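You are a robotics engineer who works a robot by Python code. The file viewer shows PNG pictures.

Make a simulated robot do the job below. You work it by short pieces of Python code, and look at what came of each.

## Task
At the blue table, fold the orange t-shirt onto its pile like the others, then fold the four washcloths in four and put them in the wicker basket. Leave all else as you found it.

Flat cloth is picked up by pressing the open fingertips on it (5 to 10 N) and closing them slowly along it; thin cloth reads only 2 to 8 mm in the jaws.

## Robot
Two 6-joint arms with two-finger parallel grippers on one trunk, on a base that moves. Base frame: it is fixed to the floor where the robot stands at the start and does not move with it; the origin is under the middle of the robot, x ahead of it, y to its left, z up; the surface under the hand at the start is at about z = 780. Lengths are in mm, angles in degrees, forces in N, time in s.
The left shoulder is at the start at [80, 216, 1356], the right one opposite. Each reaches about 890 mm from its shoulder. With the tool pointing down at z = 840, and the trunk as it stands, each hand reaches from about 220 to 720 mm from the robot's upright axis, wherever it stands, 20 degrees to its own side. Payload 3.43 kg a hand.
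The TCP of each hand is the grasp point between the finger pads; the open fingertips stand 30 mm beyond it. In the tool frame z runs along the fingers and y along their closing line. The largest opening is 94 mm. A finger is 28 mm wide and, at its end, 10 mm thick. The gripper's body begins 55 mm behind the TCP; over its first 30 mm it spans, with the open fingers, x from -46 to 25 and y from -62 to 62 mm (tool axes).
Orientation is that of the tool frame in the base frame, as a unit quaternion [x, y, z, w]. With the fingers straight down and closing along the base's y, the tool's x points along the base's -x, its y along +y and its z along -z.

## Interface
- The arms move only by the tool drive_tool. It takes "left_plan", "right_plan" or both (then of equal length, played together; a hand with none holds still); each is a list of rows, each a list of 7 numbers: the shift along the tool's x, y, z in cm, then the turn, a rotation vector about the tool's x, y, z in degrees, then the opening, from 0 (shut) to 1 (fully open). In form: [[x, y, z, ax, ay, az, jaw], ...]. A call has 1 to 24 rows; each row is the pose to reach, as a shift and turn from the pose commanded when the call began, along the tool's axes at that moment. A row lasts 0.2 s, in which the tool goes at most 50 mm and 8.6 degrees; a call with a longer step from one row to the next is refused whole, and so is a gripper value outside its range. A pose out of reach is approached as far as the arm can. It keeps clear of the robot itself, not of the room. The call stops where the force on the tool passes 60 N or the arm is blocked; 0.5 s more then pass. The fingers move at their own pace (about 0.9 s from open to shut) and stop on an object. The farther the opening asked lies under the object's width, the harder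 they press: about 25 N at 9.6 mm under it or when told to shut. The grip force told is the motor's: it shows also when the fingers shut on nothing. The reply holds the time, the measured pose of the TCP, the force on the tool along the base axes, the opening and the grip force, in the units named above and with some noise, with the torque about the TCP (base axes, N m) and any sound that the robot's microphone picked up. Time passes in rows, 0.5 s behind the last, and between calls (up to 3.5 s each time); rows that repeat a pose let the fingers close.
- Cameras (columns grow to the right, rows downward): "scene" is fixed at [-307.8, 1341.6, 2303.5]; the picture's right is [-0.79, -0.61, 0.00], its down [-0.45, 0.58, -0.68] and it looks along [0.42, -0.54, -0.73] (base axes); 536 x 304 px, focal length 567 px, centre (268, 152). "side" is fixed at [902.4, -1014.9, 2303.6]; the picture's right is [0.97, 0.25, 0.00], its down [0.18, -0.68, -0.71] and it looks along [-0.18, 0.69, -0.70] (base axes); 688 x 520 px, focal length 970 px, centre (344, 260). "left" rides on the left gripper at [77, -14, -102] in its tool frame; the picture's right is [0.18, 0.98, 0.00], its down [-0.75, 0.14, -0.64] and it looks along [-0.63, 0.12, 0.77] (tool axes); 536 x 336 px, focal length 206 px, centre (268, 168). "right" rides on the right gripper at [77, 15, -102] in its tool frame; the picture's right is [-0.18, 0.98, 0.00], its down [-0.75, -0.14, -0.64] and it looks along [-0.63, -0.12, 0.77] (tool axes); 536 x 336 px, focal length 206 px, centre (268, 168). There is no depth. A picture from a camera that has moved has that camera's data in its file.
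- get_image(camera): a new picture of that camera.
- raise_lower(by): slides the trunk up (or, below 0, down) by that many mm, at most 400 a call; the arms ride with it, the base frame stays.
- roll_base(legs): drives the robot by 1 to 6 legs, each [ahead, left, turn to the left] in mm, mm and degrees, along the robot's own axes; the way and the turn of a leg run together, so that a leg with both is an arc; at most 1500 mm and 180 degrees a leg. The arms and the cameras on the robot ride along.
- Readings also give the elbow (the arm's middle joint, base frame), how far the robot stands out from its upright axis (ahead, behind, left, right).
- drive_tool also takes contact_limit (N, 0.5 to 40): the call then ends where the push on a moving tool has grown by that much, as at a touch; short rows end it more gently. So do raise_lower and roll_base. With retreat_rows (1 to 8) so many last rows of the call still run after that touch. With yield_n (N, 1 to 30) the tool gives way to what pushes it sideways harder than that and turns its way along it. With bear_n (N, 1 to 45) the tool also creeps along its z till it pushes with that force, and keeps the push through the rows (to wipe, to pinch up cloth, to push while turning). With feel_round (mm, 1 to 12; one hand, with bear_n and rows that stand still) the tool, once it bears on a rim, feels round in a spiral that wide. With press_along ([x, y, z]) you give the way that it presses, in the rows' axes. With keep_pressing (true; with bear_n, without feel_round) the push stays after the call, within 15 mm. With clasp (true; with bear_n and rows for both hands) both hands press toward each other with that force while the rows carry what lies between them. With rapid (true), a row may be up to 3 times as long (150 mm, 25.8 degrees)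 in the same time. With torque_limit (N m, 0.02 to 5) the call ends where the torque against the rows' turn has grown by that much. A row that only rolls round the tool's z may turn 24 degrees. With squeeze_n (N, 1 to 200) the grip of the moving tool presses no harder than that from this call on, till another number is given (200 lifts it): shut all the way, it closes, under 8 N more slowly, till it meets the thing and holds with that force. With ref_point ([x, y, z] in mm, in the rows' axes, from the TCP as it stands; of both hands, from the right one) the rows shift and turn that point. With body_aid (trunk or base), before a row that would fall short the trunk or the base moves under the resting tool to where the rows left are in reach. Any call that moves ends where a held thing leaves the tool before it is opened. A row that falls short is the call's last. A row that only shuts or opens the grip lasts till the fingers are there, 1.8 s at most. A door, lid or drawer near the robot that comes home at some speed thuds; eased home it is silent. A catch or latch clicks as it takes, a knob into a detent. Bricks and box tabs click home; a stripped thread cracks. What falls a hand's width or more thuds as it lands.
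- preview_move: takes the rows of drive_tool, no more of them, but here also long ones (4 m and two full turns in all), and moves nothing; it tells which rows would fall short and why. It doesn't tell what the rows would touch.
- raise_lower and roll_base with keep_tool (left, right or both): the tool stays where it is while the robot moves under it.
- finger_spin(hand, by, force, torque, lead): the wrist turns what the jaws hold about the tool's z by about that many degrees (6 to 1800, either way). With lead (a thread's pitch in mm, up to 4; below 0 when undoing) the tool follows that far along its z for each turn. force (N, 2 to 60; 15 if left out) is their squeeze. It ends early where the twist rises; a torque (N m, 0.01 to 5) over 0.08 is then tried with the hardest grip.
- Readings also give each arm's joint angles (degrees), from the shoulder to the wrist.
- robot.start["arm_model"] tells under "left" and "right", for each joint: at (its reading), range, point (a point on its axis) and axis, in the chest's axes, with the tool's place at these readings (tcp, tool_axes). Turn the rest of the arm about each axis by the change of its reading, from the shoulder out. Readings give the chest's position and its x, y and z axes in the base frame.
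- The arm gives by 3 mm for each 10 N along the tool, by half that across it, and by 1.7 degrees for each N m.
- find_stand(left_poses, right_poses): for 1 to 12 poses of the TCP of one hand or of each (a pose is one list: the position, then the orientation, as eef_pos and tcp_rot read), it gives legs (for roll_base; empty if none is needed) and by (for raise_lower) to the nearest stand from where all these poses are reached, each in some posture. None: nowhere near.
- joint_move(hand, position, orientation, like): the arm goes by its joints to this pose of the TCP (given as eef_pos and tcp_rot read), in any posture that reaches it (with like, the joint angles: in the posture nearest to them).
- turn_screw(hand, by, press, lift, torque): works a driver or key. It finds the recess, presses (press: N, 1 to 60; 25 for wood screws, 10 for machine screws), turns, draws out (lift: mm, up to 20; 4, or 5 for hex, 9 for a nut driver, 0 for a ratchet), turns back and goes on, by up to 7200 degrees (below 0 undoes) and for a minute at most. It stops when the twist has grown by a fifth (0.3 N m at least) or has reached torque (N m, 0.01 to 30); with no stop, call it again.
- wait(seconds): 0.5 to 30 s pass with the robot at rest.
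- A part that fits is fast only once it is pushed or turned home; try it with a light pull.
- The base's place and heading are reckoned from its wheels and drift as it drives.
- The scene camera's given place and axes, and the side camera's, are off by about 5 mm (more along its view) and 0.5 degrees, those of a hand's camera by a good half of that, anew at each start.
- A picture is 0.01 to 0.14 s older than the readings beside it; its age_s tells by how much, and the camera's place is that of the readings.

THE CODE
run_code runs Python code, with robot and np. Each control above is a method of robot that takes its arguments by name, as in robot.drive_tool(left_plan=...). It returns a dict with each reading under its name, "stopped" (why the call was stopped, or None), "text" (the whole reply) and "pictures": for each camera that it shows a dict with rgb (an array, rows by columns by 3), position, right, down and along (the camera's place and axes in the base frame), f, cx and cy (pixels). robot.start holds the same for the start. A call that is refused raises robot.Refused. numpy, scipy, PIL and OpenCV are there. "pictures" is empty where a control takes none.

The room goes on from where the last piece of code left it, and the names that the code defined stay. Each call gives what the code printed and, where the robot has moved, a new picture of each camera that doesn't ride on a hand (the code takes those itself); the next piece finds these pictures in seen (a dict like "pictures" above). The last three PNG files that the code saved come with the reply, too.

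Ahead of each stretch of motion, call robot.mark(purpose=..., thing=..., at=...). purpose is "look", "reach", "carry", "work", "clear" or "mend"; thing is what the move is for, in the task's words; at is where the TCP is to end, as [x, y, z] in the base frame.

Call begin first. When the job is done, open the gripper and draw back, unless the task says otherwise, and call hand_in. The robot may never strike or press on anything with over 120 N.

Request:
begin()

```text
The code runs in /workdir/runs/start0.
t: 0.0
left_eef_pos: [386.4, 430.0, 892.6]
left_tcp_rot: [-0.003, 1.0, 0.001, 0.002]
left_contact_force: [0.0, 0.0, 0.0]
left_wrist_torque: [0.0, 0.0, 0.0]
left_width: 94.1
left_finger_force: 0.0
left_joint angles: [35.0, 5.1, 0.0, 109.7, 0.1, -114.5, -34.7]
left_elbow: [137.0, 255.0, 998.0]
right_eef_pos: [457.8, 49.5, 919.5]
right_tcp_rot: [0.0, 1.0, -0.002, 0.0]
right_contact_force: [0.0, 0.0, 0.0]
right_wrist_torque: [0.0, 0.0, 0.0]
right_width: 94.1
right_finger_force: 0.1
right_joint angles: [-35.1, 19.7, 0.0, 94.6, -0.2, -114.5, 35.1]
right_elbow: [209.0, -125.0, 1028.0]
trunk travel left (down, up): [-688.0, 152.0]
robot x, y, heading: [1.2, -0.9, 0.2]
stands out: [510.0, 330.0, 490.0, 310.0]
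chest position: [0.3, 0.1, 1356.0]
chest axes: [[1.0, 0.0, -0.0002], [0.0, 1.0, -0.0001], [0.0002, 0.0001, 1.0]]
at 0 s; pictures: scene, side
```

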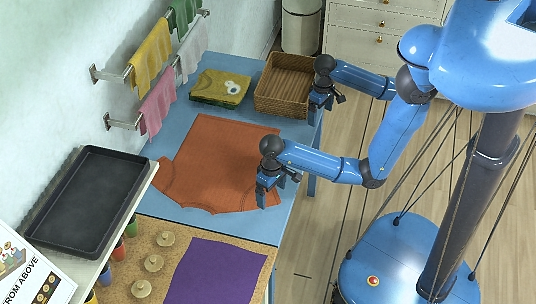

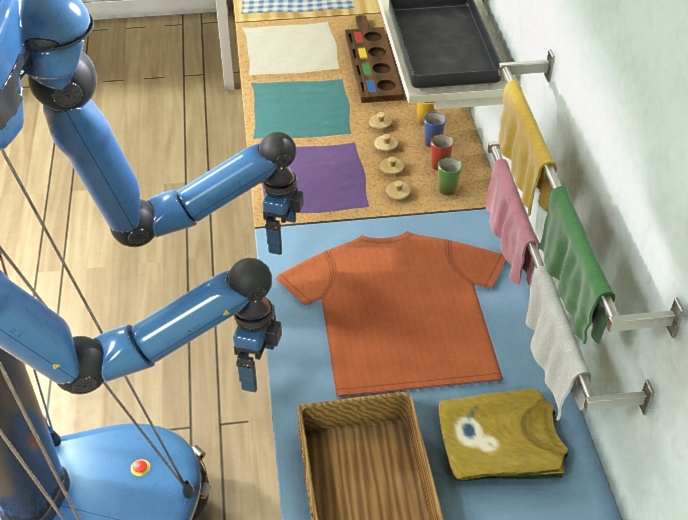

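```python
import numpy as np, json
from PIL import Image
print(robot.start.keys())
print(robot.start['arm_model'])
P={}
for c in ['scene','side','left','right']:
    r=robot.get_image(camera=c)
    print(r.keys())
    p=r['pictures'][c]
    P[c]=p
    print({k:v for k,v in p.items() if k!='rgb'})
def save(p,name,s=2,crop=None):
    im=Image.fromarray(np.asarray(p['rgb'] if isinstance(p,dict) else p).astype(np.uint8))
    if crop: im=im.crop(crop)
    im=im.resize((int(im.width*s),int(im.height*s)),Image.LANCZOS)
    im.save(name)
save(P['side'],'side.png',2)
save(P['left'],'left.png',2)
save(P['right'],'right.png',2)
```

```text
dict_keys(['stopped', 'text', 't', 'left_eef_pos', 'left_tcp_rot', 'left_contact_force', 'left_wrist_torque', 'left_width', 'left_finger_force', 'left_joint angles', 'left_elbow', 'right_eef_pos', 'right_tcp_rot', 'right_contact_force', 'right_wrist_torque', 'right_width', 'right_finger_force', 'right_joint angles', 'right_elbow', 'trunk travel left (down, up)', 'robot x, y, heading', 'stands out', 'chest position', 'chest axes', 'pictures', 'arm_model'])
{'left': {'at': [35.04, 5.09, 0.0, 109.68, 0.1, -114.52, -34.74], 'range': [[-107.0, 107.0], [-66.0, 124.0], [0.0, 0.0], [2.0, 147.0], [-164.0, 164.0], [-115.0, 115.0], [-172.0, 172.0]], 'point': [[79.7, 215.5, 102.1], [79.7, 215.5, 0.2], [87.7, 221.0, -108.1], [136.3, 255.2, -357.5], [224.6, 317.0, -348.5], [385.1, 429.6, -258.0], [385.4, 429.7, -328.0]], 'axis': [[-0.0002, -0.0001, 1.0], [0.5741, -0.8188, 0.0], [0.0, 0.0, 0.0], [0.5741, -0.8188, 0.0], [-0.7434, -0.5213, -0.4191], [0.5736, -0.8192, 0.0015], [-0.0046, -0.0013, 1.0]], 'slides': [False, False, False, False, False, False, False], 'tcp': [386.0, 429.9, -463.0], 'tool_axes': [[-1.0, -0.0046, -0.0046], [-0.0046, 1.0, 0.0013], [0.0046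, 0.0013, -1.0]]}, 'right': {'at': [-35.14, 19.73, 0.0, 94.62, -0.17, -114.47, 35.08], 'range': [[-107.0, 107.0], [-66.0, 124.0], [0.0, 0.0], [2.0, 147.0], [-164.0, 164.0], [-115.0, 115.0], [-172.0, 172.0]], 'point': [[79.7, -215.8, 102.1], [79.7, -215.8, 0.2], [109.8, -194.6, -102.1], [208.4, -125.3, -328.4], [296.6, -63.2, -320.2], [457.4, 50.0, -231.2], [457.4, 49.8, -301.2]], 'axis': [[0.0002, 0.0001, -1.0], [0.5755, -0.8178, 0.0], [0.0, 0.0, 0.0], [0.5755, -0.8178, 0.0], [0.745, 0.5243, 0.4125], [0.5745, -0.8185, 0.0027], [0.0, -0.0033, -1.0]], 'slides': [False, False, False, False, False, False, False], 'tcp': [457.4, 49.3, -436.2], 'tool_axes': [[-1.0, 0.0003, 0.0], [0.0003, 1.0, -0.0033], [0.0, -0.0033, -1.0]]}}
dict_keys(['stopped', 'text', 'taken', 'pictures'])
{'position': array([-307.8, 1341.6, 2303.5]), 'right': array([-0.7897, -0.6134,  0.    ]), 'down': array([-0.4479,  0.5767, -0.6832]), 'along': array([ 0.4191, -0.5396, -0.7302]), 'f': 567.3, 'cx': 268.0, 'cy': 152.0, 'age_s': 0.078}
dict_keys(['stopped', 'text', 'taken', 'pictures'])
{'position': array([  902.4, -1014.9,  2303.6]), 'right': array([0.9674, 0.2533, 0.    ]), 'down': array([ 0.1786, -0.6819, -0.7094]), 'along': array([-0.1797,  0.6862, -0.7048]), 'f': 970.3, 'cx': 344.0, 'cy': 260.0, 'age_s': 0.086}
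dict_keys(['stopped', 'text', 'taken', 'pictures'])
{'position': array([308.9, 415.3, 993.1]), 'right': array([-1.879e-01,  9.822e-01, -5.000e-04]), 'down': array([0.7495, 0.1437, 0.6463]), 'along': array([ 0.6349,  0.121 , -0.763 ]), 'f': 206.1, 'cx': 268.0, 'cy': 168.0, 'age_s': 0.039}
dict_keys(['stopped', 'text', 'taken', 'pictures'])
{'position': array([ 380.2,   64.6, 1021.1]), 'right': array([ 0.1852,  0.9827, -0.0039]), 'down': array([ 0.7527, -0.1393,  0.6434]), 'along': array([ 0.6317, -0.1222, -0.7655]), 'f': 206.1, 'cx': 268.0, 'cy': 168.0, 'age_s': 0.046}
at 0 s; pictures: side.png, left.png, right.png
```

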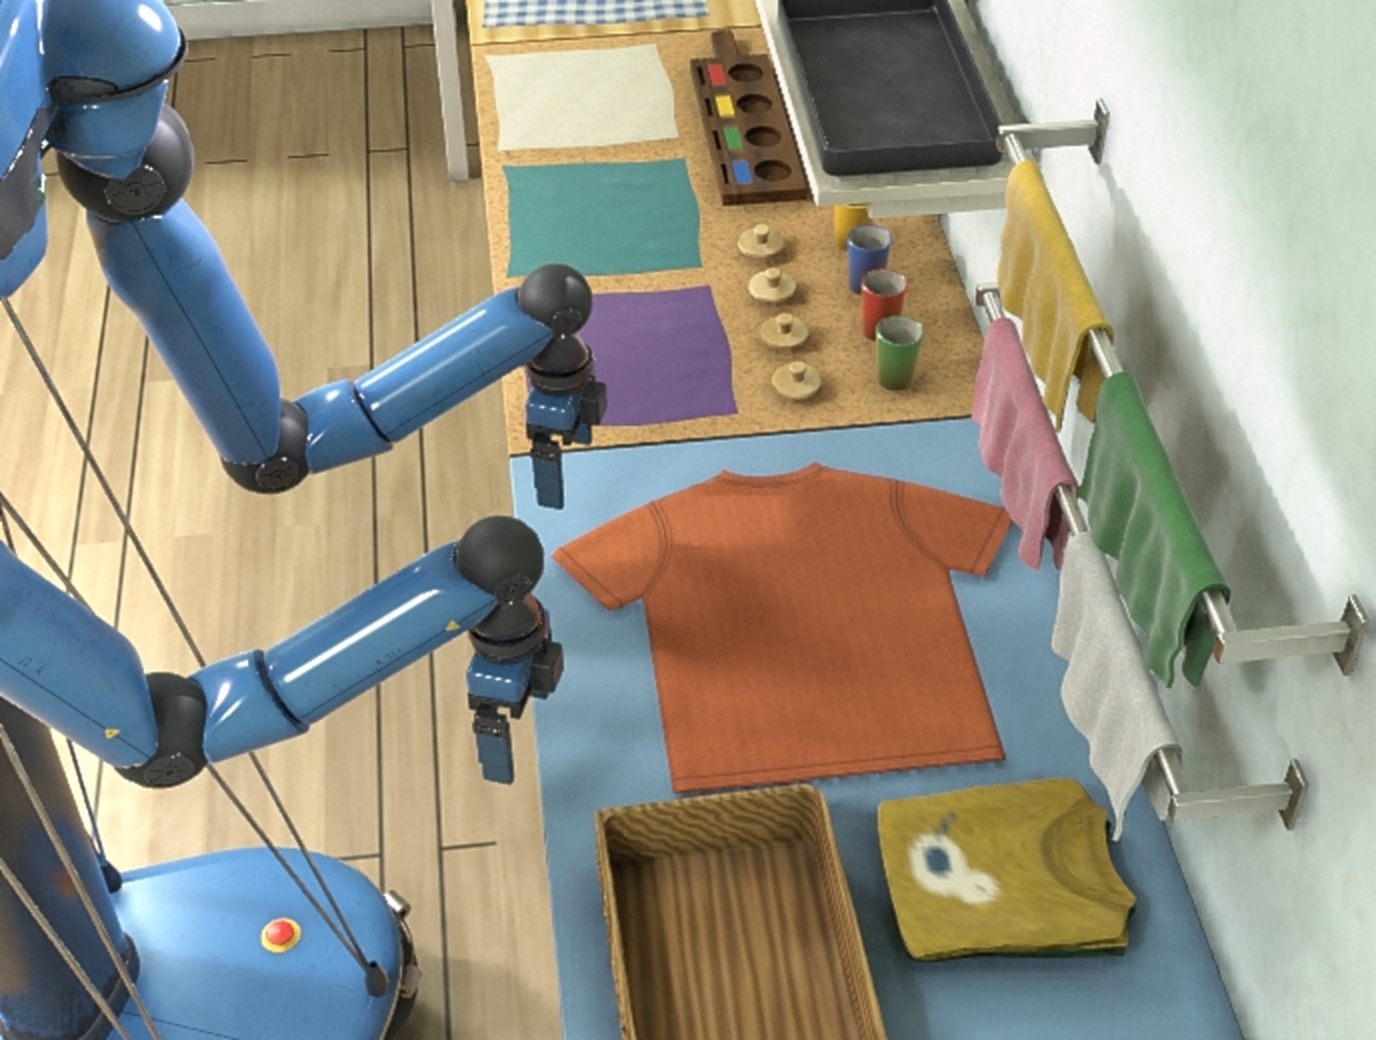

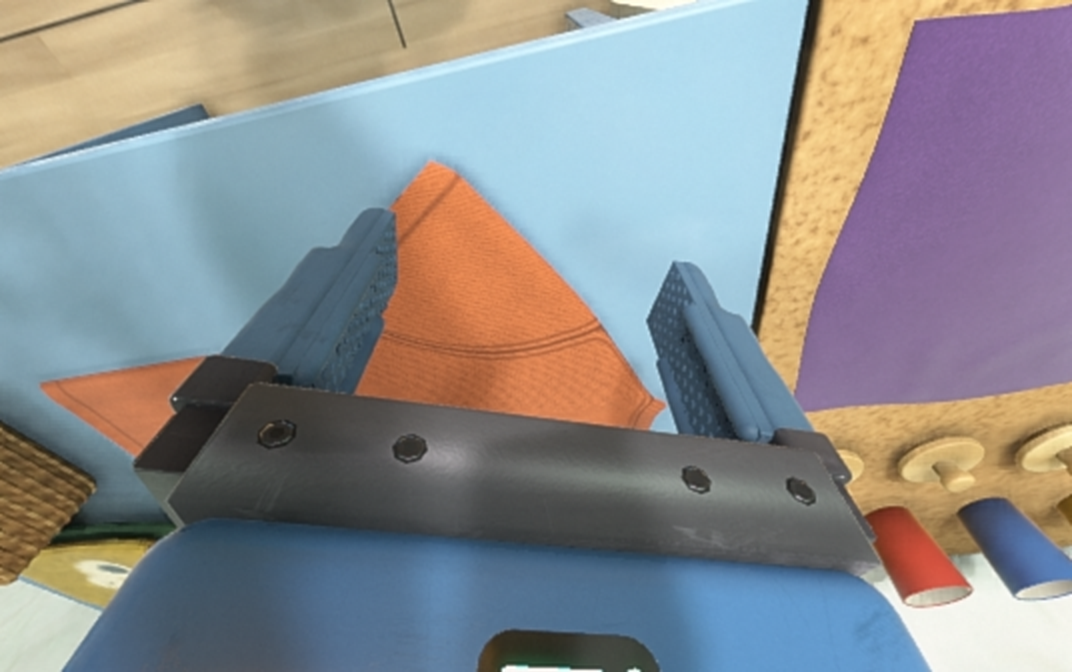

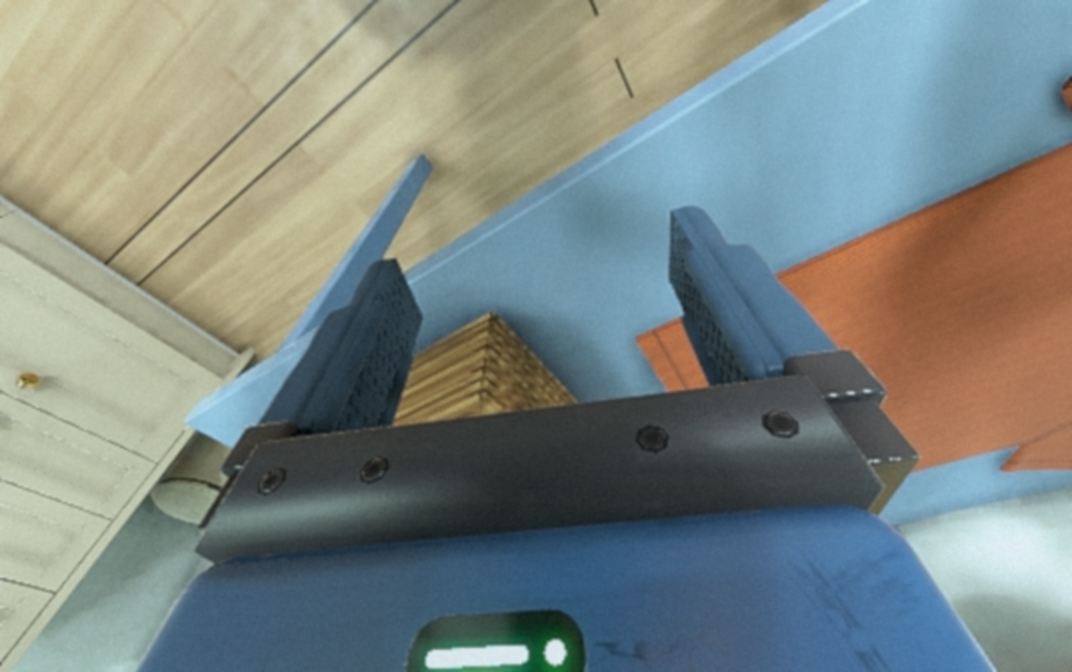

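```python
import cv2
from PIL import ImageDraw
def ray(p,u,v):
    d=np.array(p['along'])+np.array(p['right'])*(u-p['cx'])/p['f']+np.array(p['down'])*(v-p['cy'])/p['f']
    return d/np.linalg.norm(d)
def hit(p,u,v,z=780):
    d=ray(p,u,v);o=np.array(p['position']);return o+d*(z-o[2])/d[2]
def proj(p,X):
    X=np.asarray(X,float)-np.array(p['position'])
    a=X@np.array(p['along'])
    return np.stack([p['cx']+p['f']*(X@np.array(p['right']))/a,p['cy']+p['f']*(X@np.array(p['down']))/a],-1)
def tri(obs):
    A=np.zeros((3,3));b=np.zeros(3)
    for p,u,v in obs:
        d=ray(p,u,v);M=np.eye(3)-np.outer(d,d);A+=M;b+=M@np.array(p['position'])
    X=np.linalg.solve(A,b)
    return X,[np.round(proj(p,X)-[u,v],1) for p,u,v in obs]
def top(p,name=None,z=780,xr=(250,1250),yr=(-600,750),s=1.0,grid=50):
    # picture: up=+x, left=+y
    xs=np.arange(xr[1],xr[0],-1/s);ys=np.arange(yr[1],yr[0],-1/s)
    Y,X=np.meshgrid(ys,xs)
    uv=proj(p,np.stack([X,Y,np.full_like(X,z)],-1)).astype(np.float32)
    im=cv2.remap(np.asarray(p['rgb']).astype(np.uint8),uv[...,0]-0.5,uv[...,1]-0.5,cv2.INTER_CUBIC)
    raw=im.copy()
    im=Image.fromarray(im);d=ImageDraw.Draw(im,'RGBA')
    if grid:
        for x in range(int(np.ceil(xr[0]/grid))*grid,xr[1],grid):
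            r=(xr[1]-x)*s;d.line([(0,r),(im.width,r)],fill=(255,255,255,90 if x%100==0 else 40));d.text((2,r),str(x),fill=(255,0,0,255))
        for y in range(int(np.ceil(yr[0]/grid))*grid,yr[1],grid):
            c=(yr[1]-y)*s;d.line([(c,0),(c,im.height)],fill=(255,255,255,90 if y%100==0 else 40));d.text((c,2),str(y),fill=(255,0,0,255))
    if name: im.save(name)
    return raw
def avgimg(c,n=6):
    ps=[robot.get_image(camera=c)['pictures'][c] for i in range(n)]
    p=dict(ps[-1]);p['rgb']=np.mean([np.asarray(q['rgb'],float) for q in ps],0).round().astype(np.uint8);return p
S0=avgimg('side');C0=avgimg('scene')
top(S0,'t1.png');top(C0,'t2.png')
save(C0,'scene.png',3)
```

```text
at 0 s; pictures: t1.png, t2.png, scene.png
```

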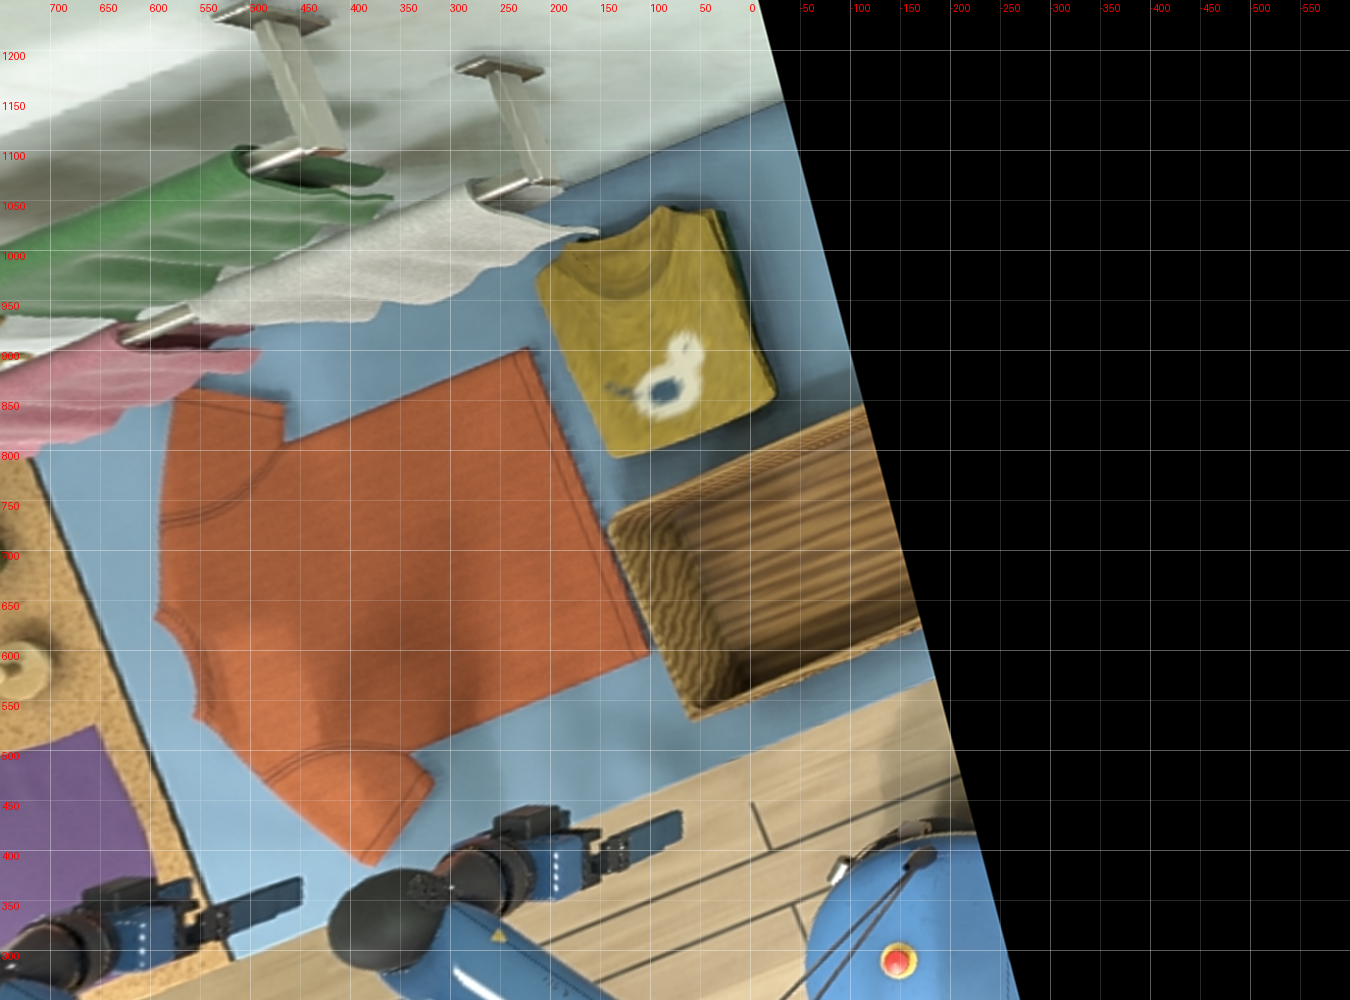

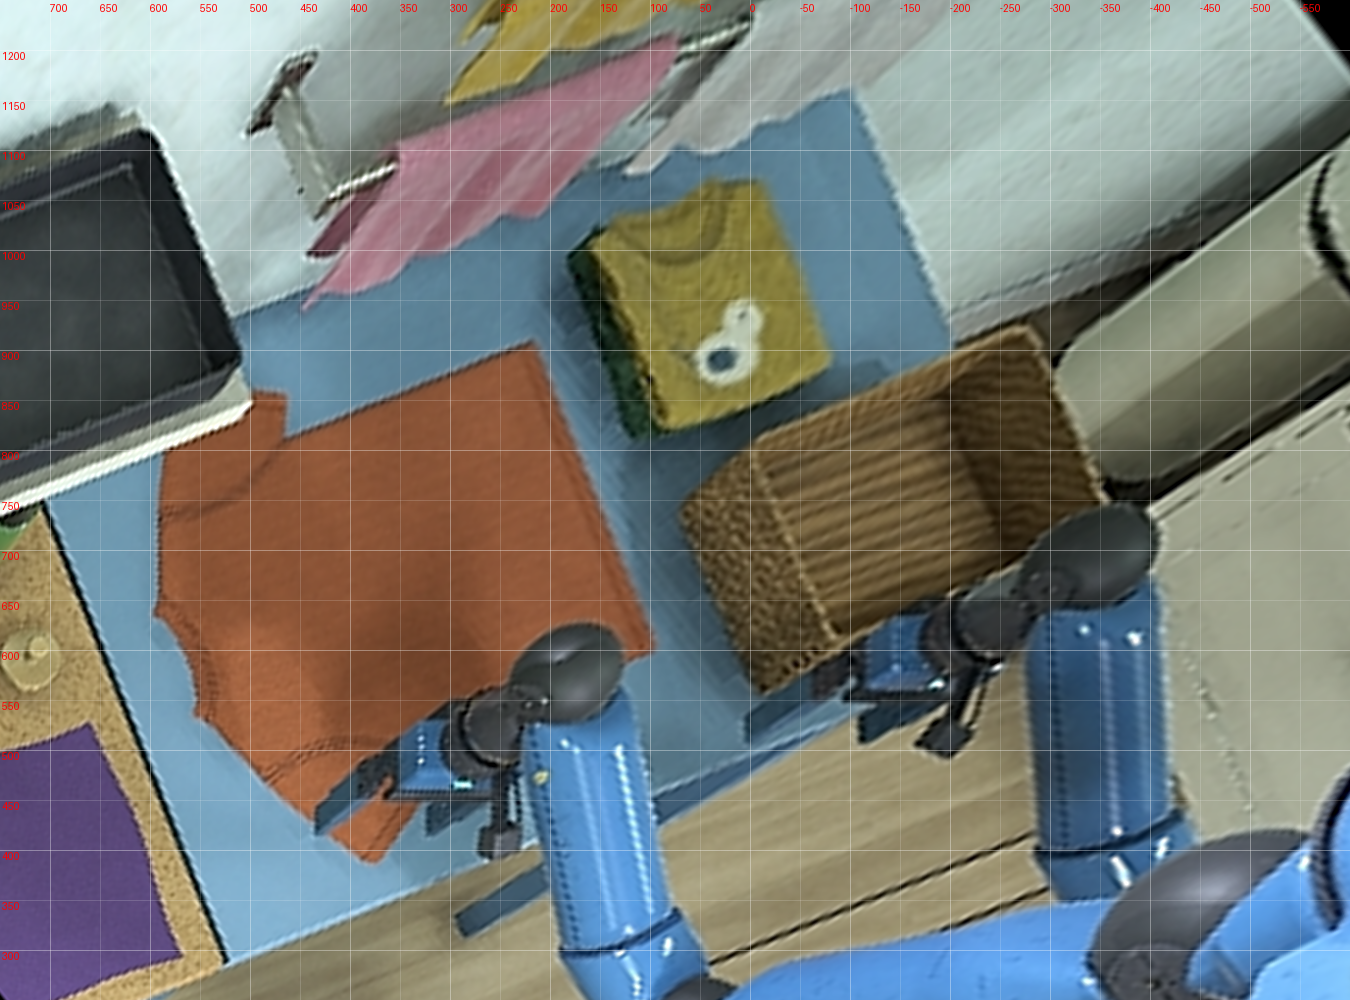

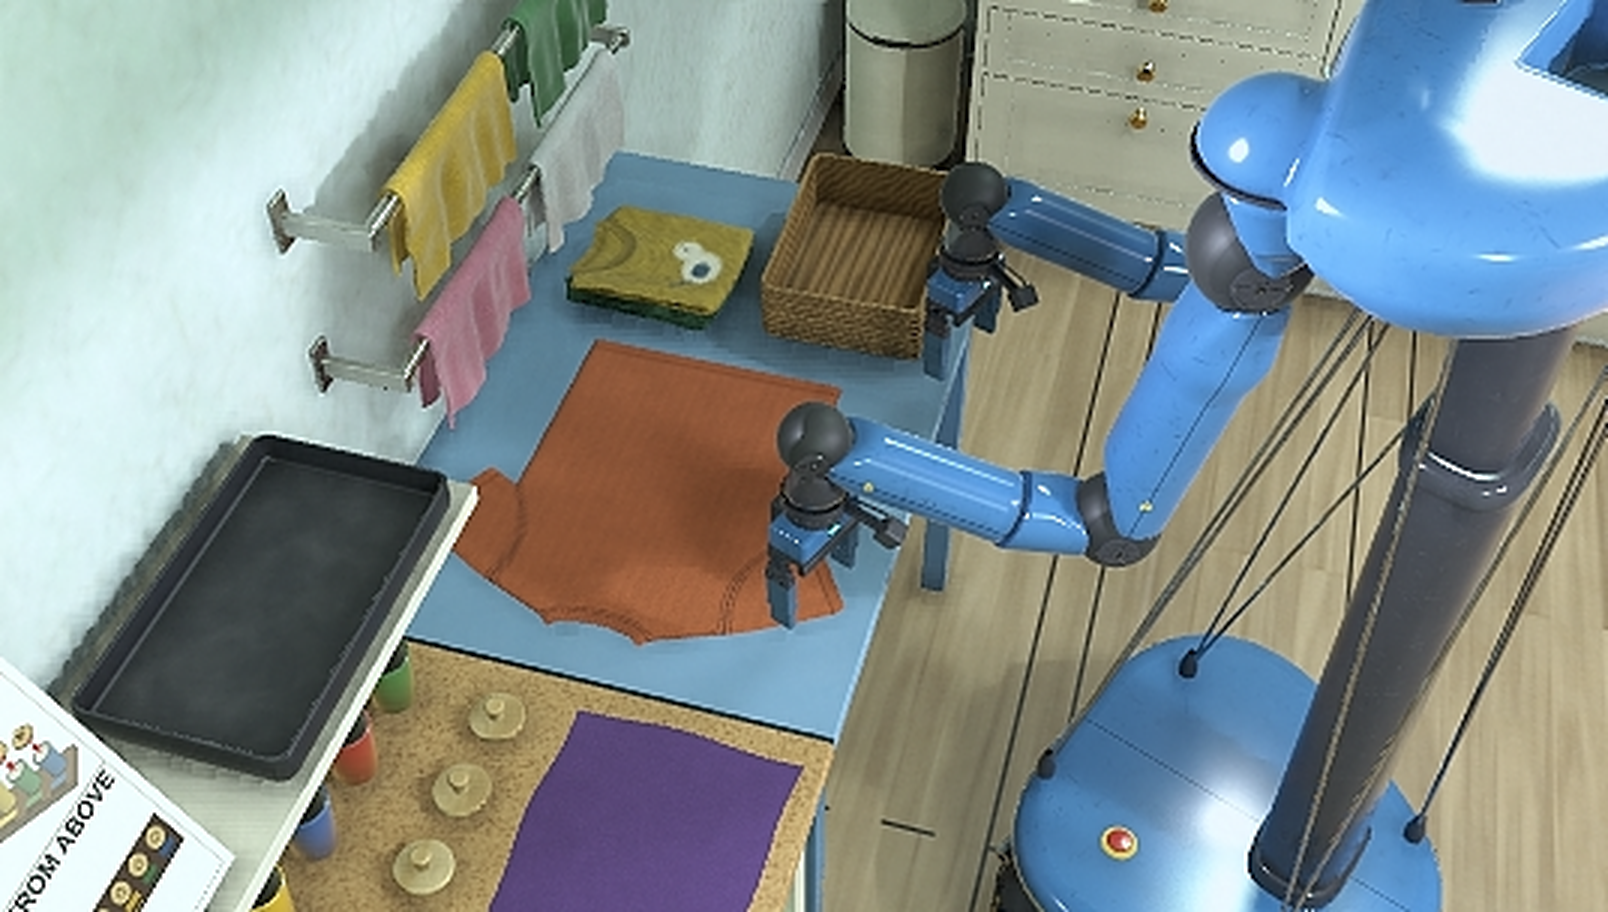

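```python
save(S0,'a.png',6,(425,375,595,495))
save(C0,'b.png',12,(175,55,265,120))
save(S0,'c.png',3.5,(470,30,688,430))
```

```text
at 0 s; pictures: a.png, b.png, c.png
```

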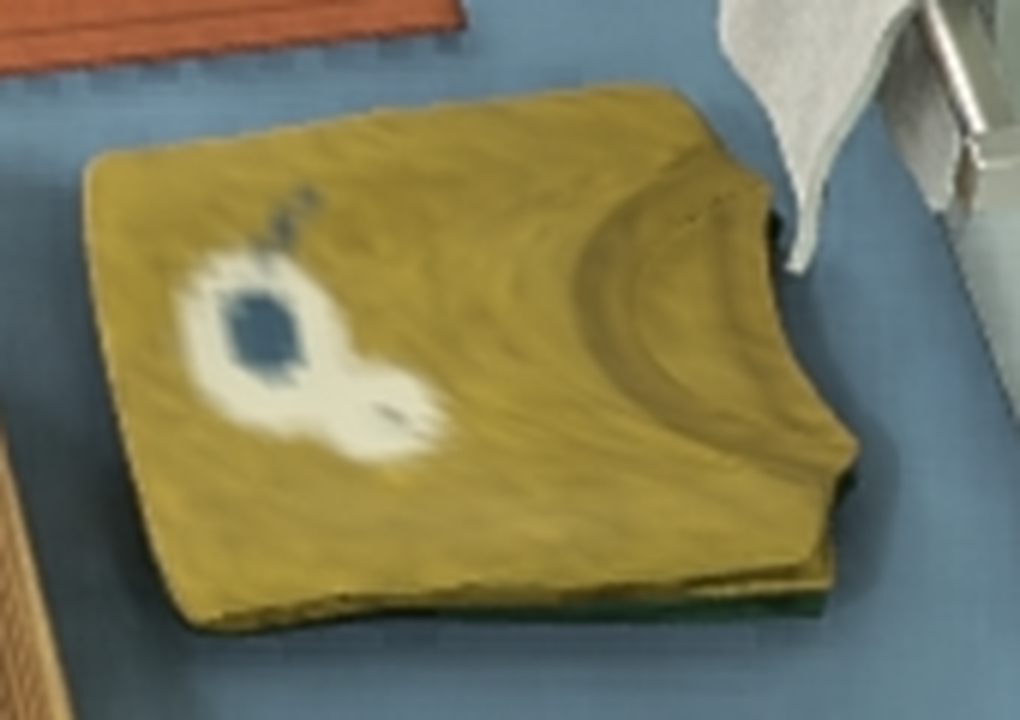

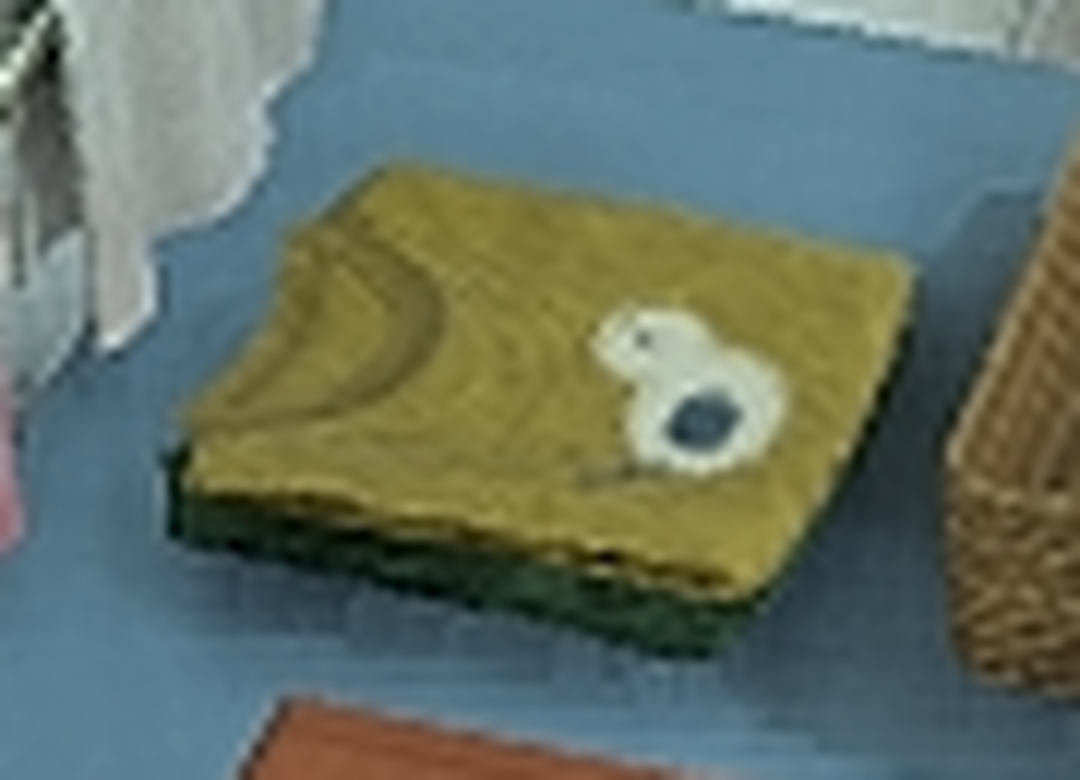

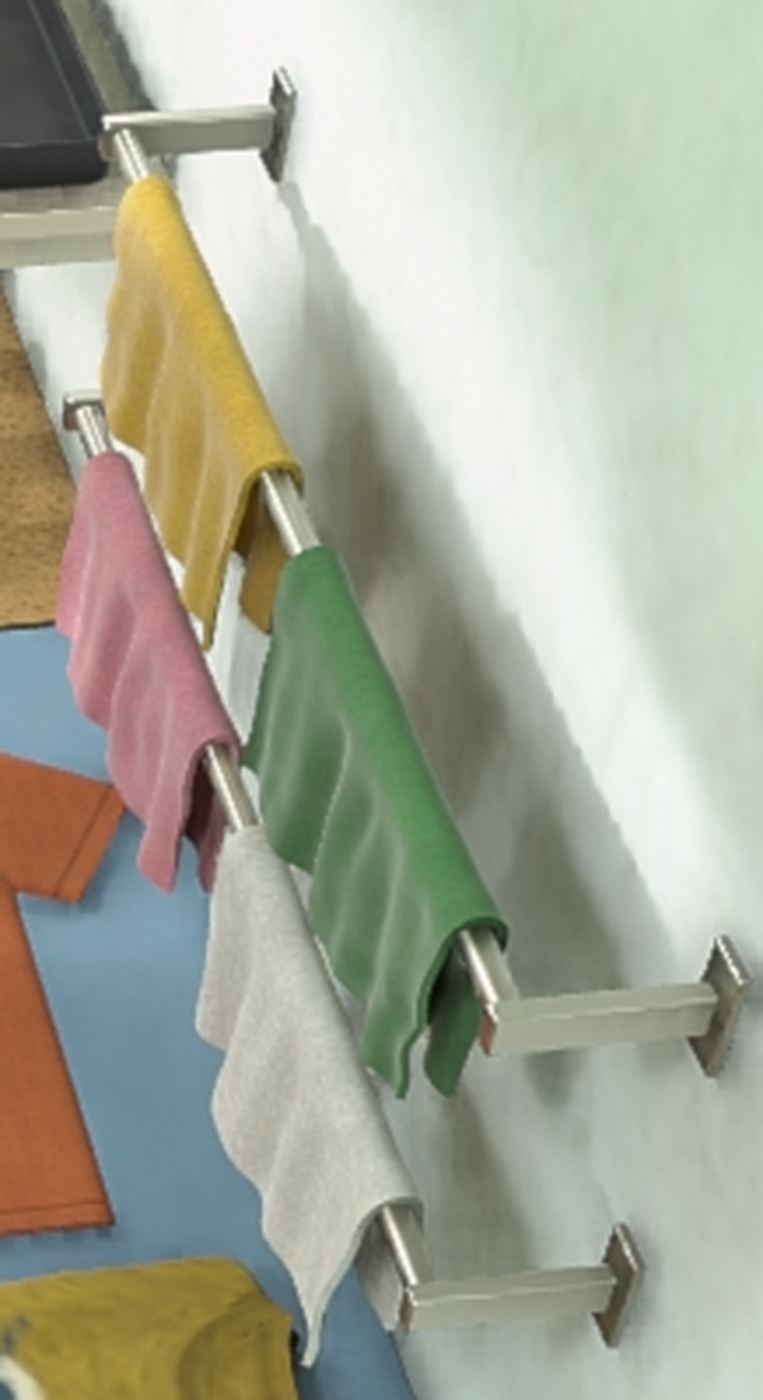

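```python
# table edge
a=hit(S0,255.5,228.5);b=hit(S0,281,515)
print(a,b,np.degrees(np.arctan2(*( (b-a)[[0,1]]*[1,-1]))))
a=hit(S0,585,413);b=hit(S0,619,517);print(a,b,np.degrees(np.arctan2(*( (b-a)[[0,1]]*[1,-1]))))
TH=np.radians(21.5)
U=np.array([np.cos(TH),np.sin(TH),0]);V=np.array([-np.sin(TH),np.cos(TH),0]);Z=np.array([0,0,1.])
RT=np.stack([U,V,Z],1)
def T(X): return np.asarray(X,float)@RT
def B(X): return np.asarray(X,float)@RT.T
def ttop(p,name=None,z=780,ur=(400,1100),vr=(-600,450),s=1.3,grid=50):
    us=ur[1]-(np.arange(int((ur[1]-ur[0])*s))+.5)/s;vs=vr[1]-(np.arange(int((vr[1]-vr[0])*s))+.5)/s
    Y,X=np.meshgrid(vs,us)
    uv=proj(p,B(np.stack([X,Y,np.full_like(X,z)],-1))).astype(np.float32)
    im=cv2.remap(np.asarray(p['rgb']).astype(np.uint8),uv[...,0]-0.5,uv[...,1]-0.5,cv2.INTER_CUBIC)
    raw=im.copy()
    im=Image.fromarray(im);d=ImageDraw.Draw(im,'RGBA')
    if grid:
        for x in range(int(np.ceil(ur[0]/grid))*grid,ur[1],grid):
            r=(ur[1]-x)*s;d.line([(0,r),(im.width,r)],fill=(255,255,255,90 if x%100==0 else 40));d.text((2,r),str(x),fill=(255,0,0,255))
        for y in range(int(np.ceil(vr[0]/grid))*grid,vr[1],grid):
            c=(vr[1]-y)*s;d.line([(c,0),(c,im.height)],fill=(255,255,255,90 if y%100==0 else 40));d.text((c,2),str(y),fill=(255,0,0,255))
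    if name: im.save(name)
    return im
ttop(S0,'t1.png');ttop(C0,'t2.png')
def tt(nm,s,c):
    X,e=tri([(S0,*s),(C0,*c)]);print(nm,np.round(T(X)),e)
tt('hem far',(502,379.5),(598/3,341/3))
tt('hem near',(337,396),(840/3,388/3))
tt('collar near',(360.5,235.5),(640/3,645/3))
tt('pile duck wing',(425+262/6,375+332/6),(175+703/12,55+422/12))
tt('pile near right',(425+195/6,375+625/6),(175+915/12,55+262/12))
tt('pile near left',(425+90/6,375+160/6),(175+745/12,55+595/12))
tt('pile collar r',(425+858/6,375+445/6),(175+290/12,55+240/12))
tt('top rail left end',(470+112/3.5,30+135/3.5),(377/3,238/3))
tt('top plate left',(470+278/3.5,30+125/3.5),(279/3,222/3))
tt('low rail left end',(470+75/3.5,30+410/3.5),(411/3,378/3))
tt('low rail right end',(470+408/3.5,30+1308/3.5),(620/3,38/3))
tt('basket near-left... far-left top',(818/2,787/2),(765/3,282/3))
tt('shelf corner',(1008/2,190/2),(478/3,487/3))
```

```text
[290.66793924 516.44171118 780.        ] [ 568.05733763 -176.29098174  780.        ] 21.822534531189998
[1067.96109248  182.07974797  780.        ] [1144.38706621  -29.46763835  780.        ] 19.863327206636995
hem far [ 921. -126.  783.] [array([ 0.3, -0.1]), array([0.2, 0.1])]
hem near [ 593. -128.  785.] [array([ 0.8, -0.2]), array([0.4, 0.1])]
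collar near [698. 321. 781.] [array([ 0.6, -0.3]), array([0.5, 0.1])]
pile duck wing [ 822. -260.  817.] [array([ 0.6, -0.2]), array([0.3, 0.1])]
pile near right [ 780. -360.  816.] [array([ 0.4, -0.1]), array([0.2, 0. ])]
pile near left [ 783. -186.  813.] [array([ 0.7, -0.2]), array([0.4, 0.1])]
pile collar r [ 994. -318.  810.] [array([-0.1,  0.1]), array([-0., -0.])]
top rail left end [ 956.  257. 1252.] [array([ 0. , -0.1]), array([0.1, 0. ])]
top plate left [1055.  262. 1250.] [array([ 1.8, -1.3]), array([1.3, 0.8])]
low rail left end [ 956.  256. 1063.] [array([ 0.1, -0.1]), array([0.1, 0. ])]
low rail right end [ 964. -397. 1061.] [array([ 3. , -1.4]), array([1.3, 0.6])]
basket near-left... far-left top [ 716. -203.  870.] [array([-0.2,  0.1]), array([-0.1, -0. ])]
shelf corner [ 921.  359. 1076.] [array([-39.2,  18.3]), array([-27. , -13.9])]
at 0 s; pictures: t1.png, t2.png
```

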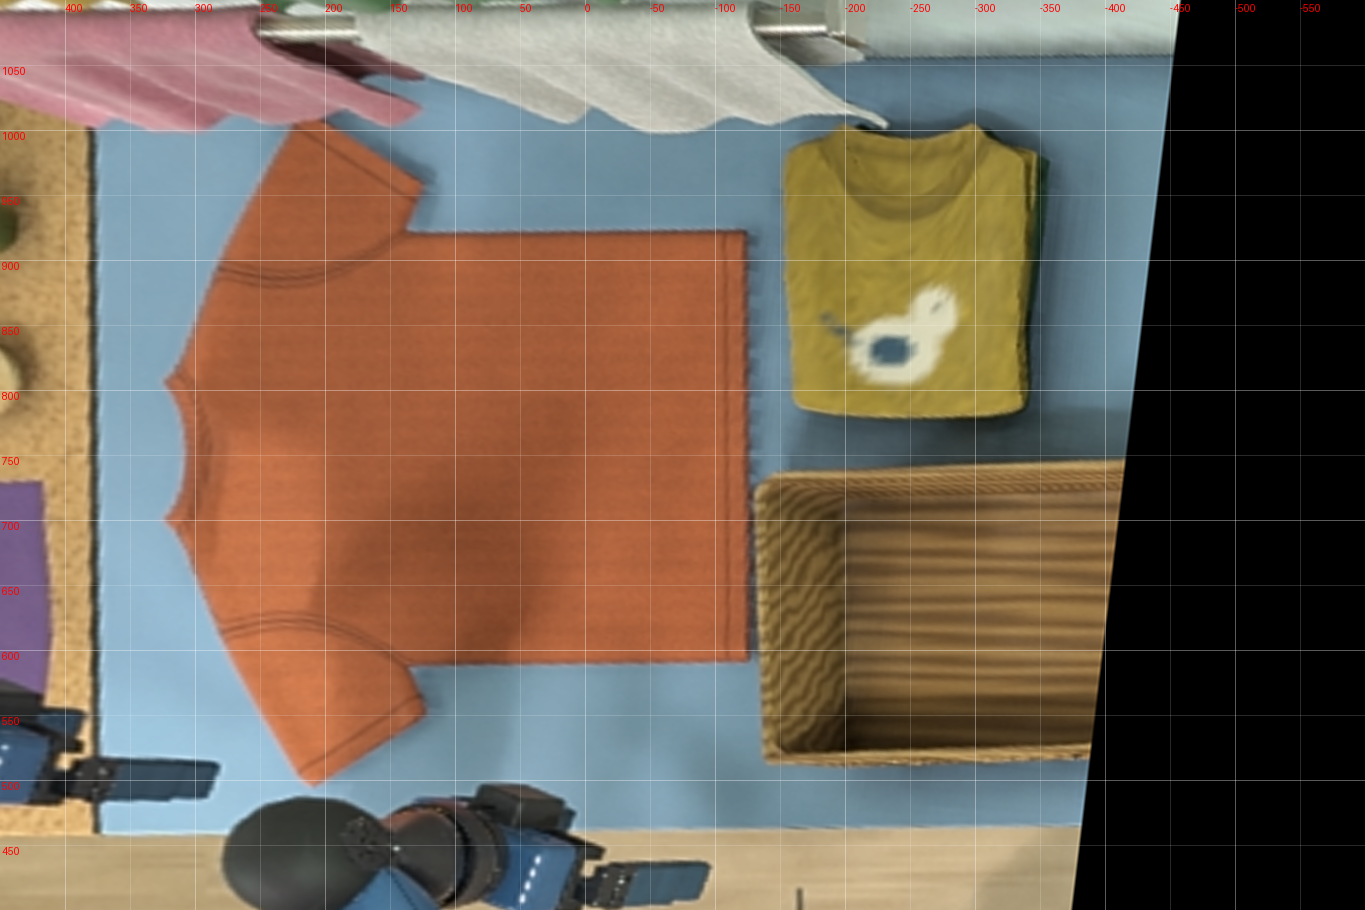

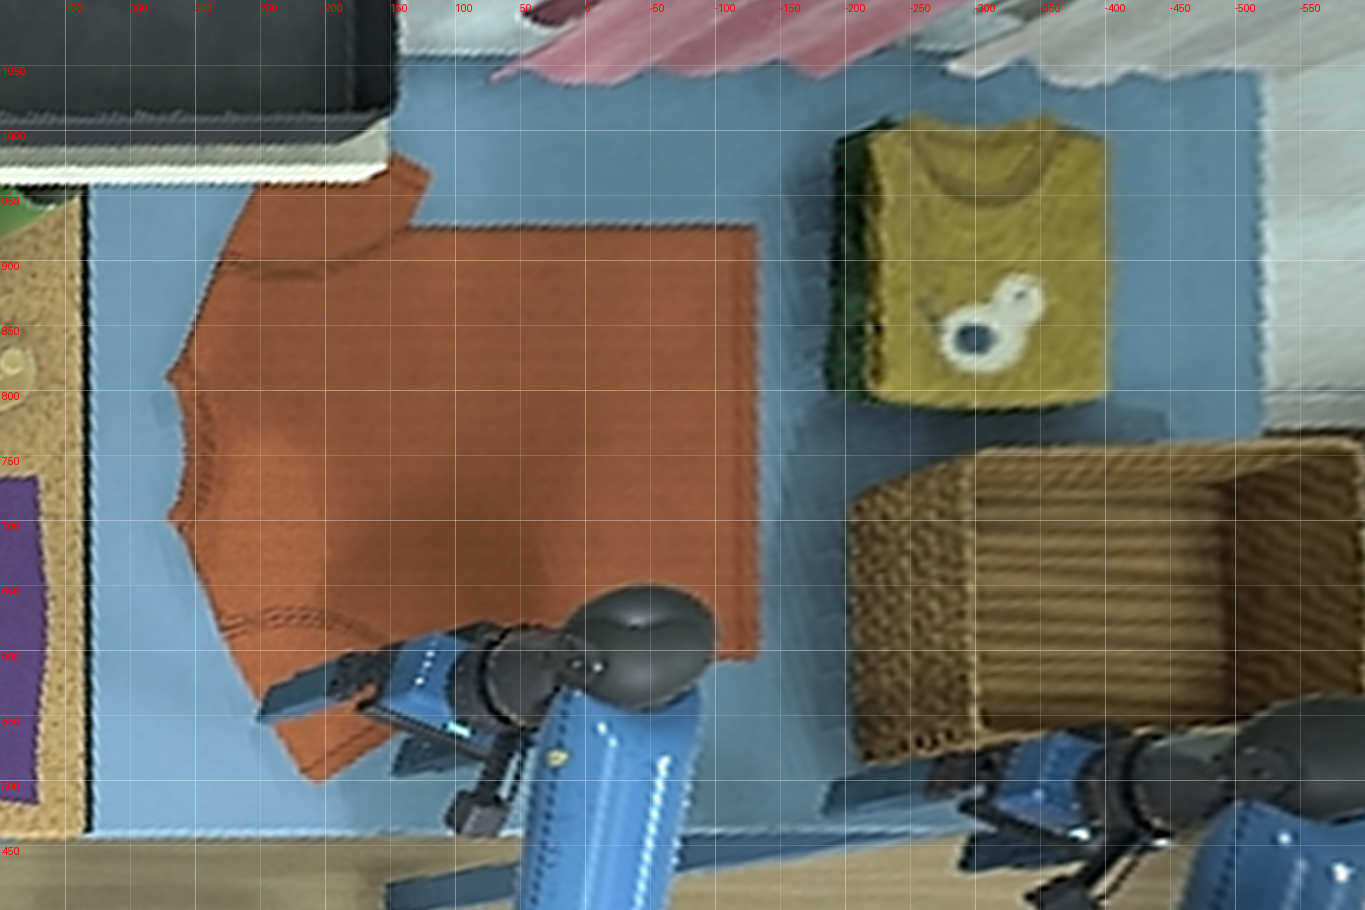

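```python
def wall(p,name=None,u=945,vr=(-450,400),zr=(800,1330),s=1.6,grid=50):
    zs=zr[1]-(np.arange(int((zr[1]-zr[0])*s))+.5)/s;vs=vr[1]-(np.arange(int((vr[1]-vr[0])*s))+.5)/s
    Y,X=np.meshgrid(vs,zs)
    uv=proj(p,B(np.stack([np.full_like(X,u),Y,X],-1))).astype(np.float32)
    im=cv2.remap(np.asarray(p['rgb']).astype(np.uint8),uv[...,0]-0.5,uv[...,1]-0.5,cv2.INTER_CUBIC)
    im=Image.fromarray(im);d=ImageDraw.Draw(im,'RGBA')
    if grid:
        for x in range(int(np.ceil(zr[0]/grid))*grid,zr[1],grid):
            r=(zr[1]-x)*s;d.line([(0,r),(im.width,r)],fill=(255,255,255,90 if x%100==0 else 40));d.text((2,r),str(x),fill=(255,0,0,255))
        for y in range(int(np.ceil(vr[0]/grid))*grid,vr[1],grid):
            c=(vr[1]-y)*s;d.line([(c,0),(c,im.height)],fill=(255,255,255,90 if y%100==0 else 40));d.text((c,2),str(y),fill=(255,0,0,255))
    if name: im.save(name)
    return im
wall(S0,'t1.png');wall(C0,'t2.png')
save(C0,'b.png',8,(80,0,225,150))
```

```text
at 0 s; pictures: t1.png, t2.png, b.png
```

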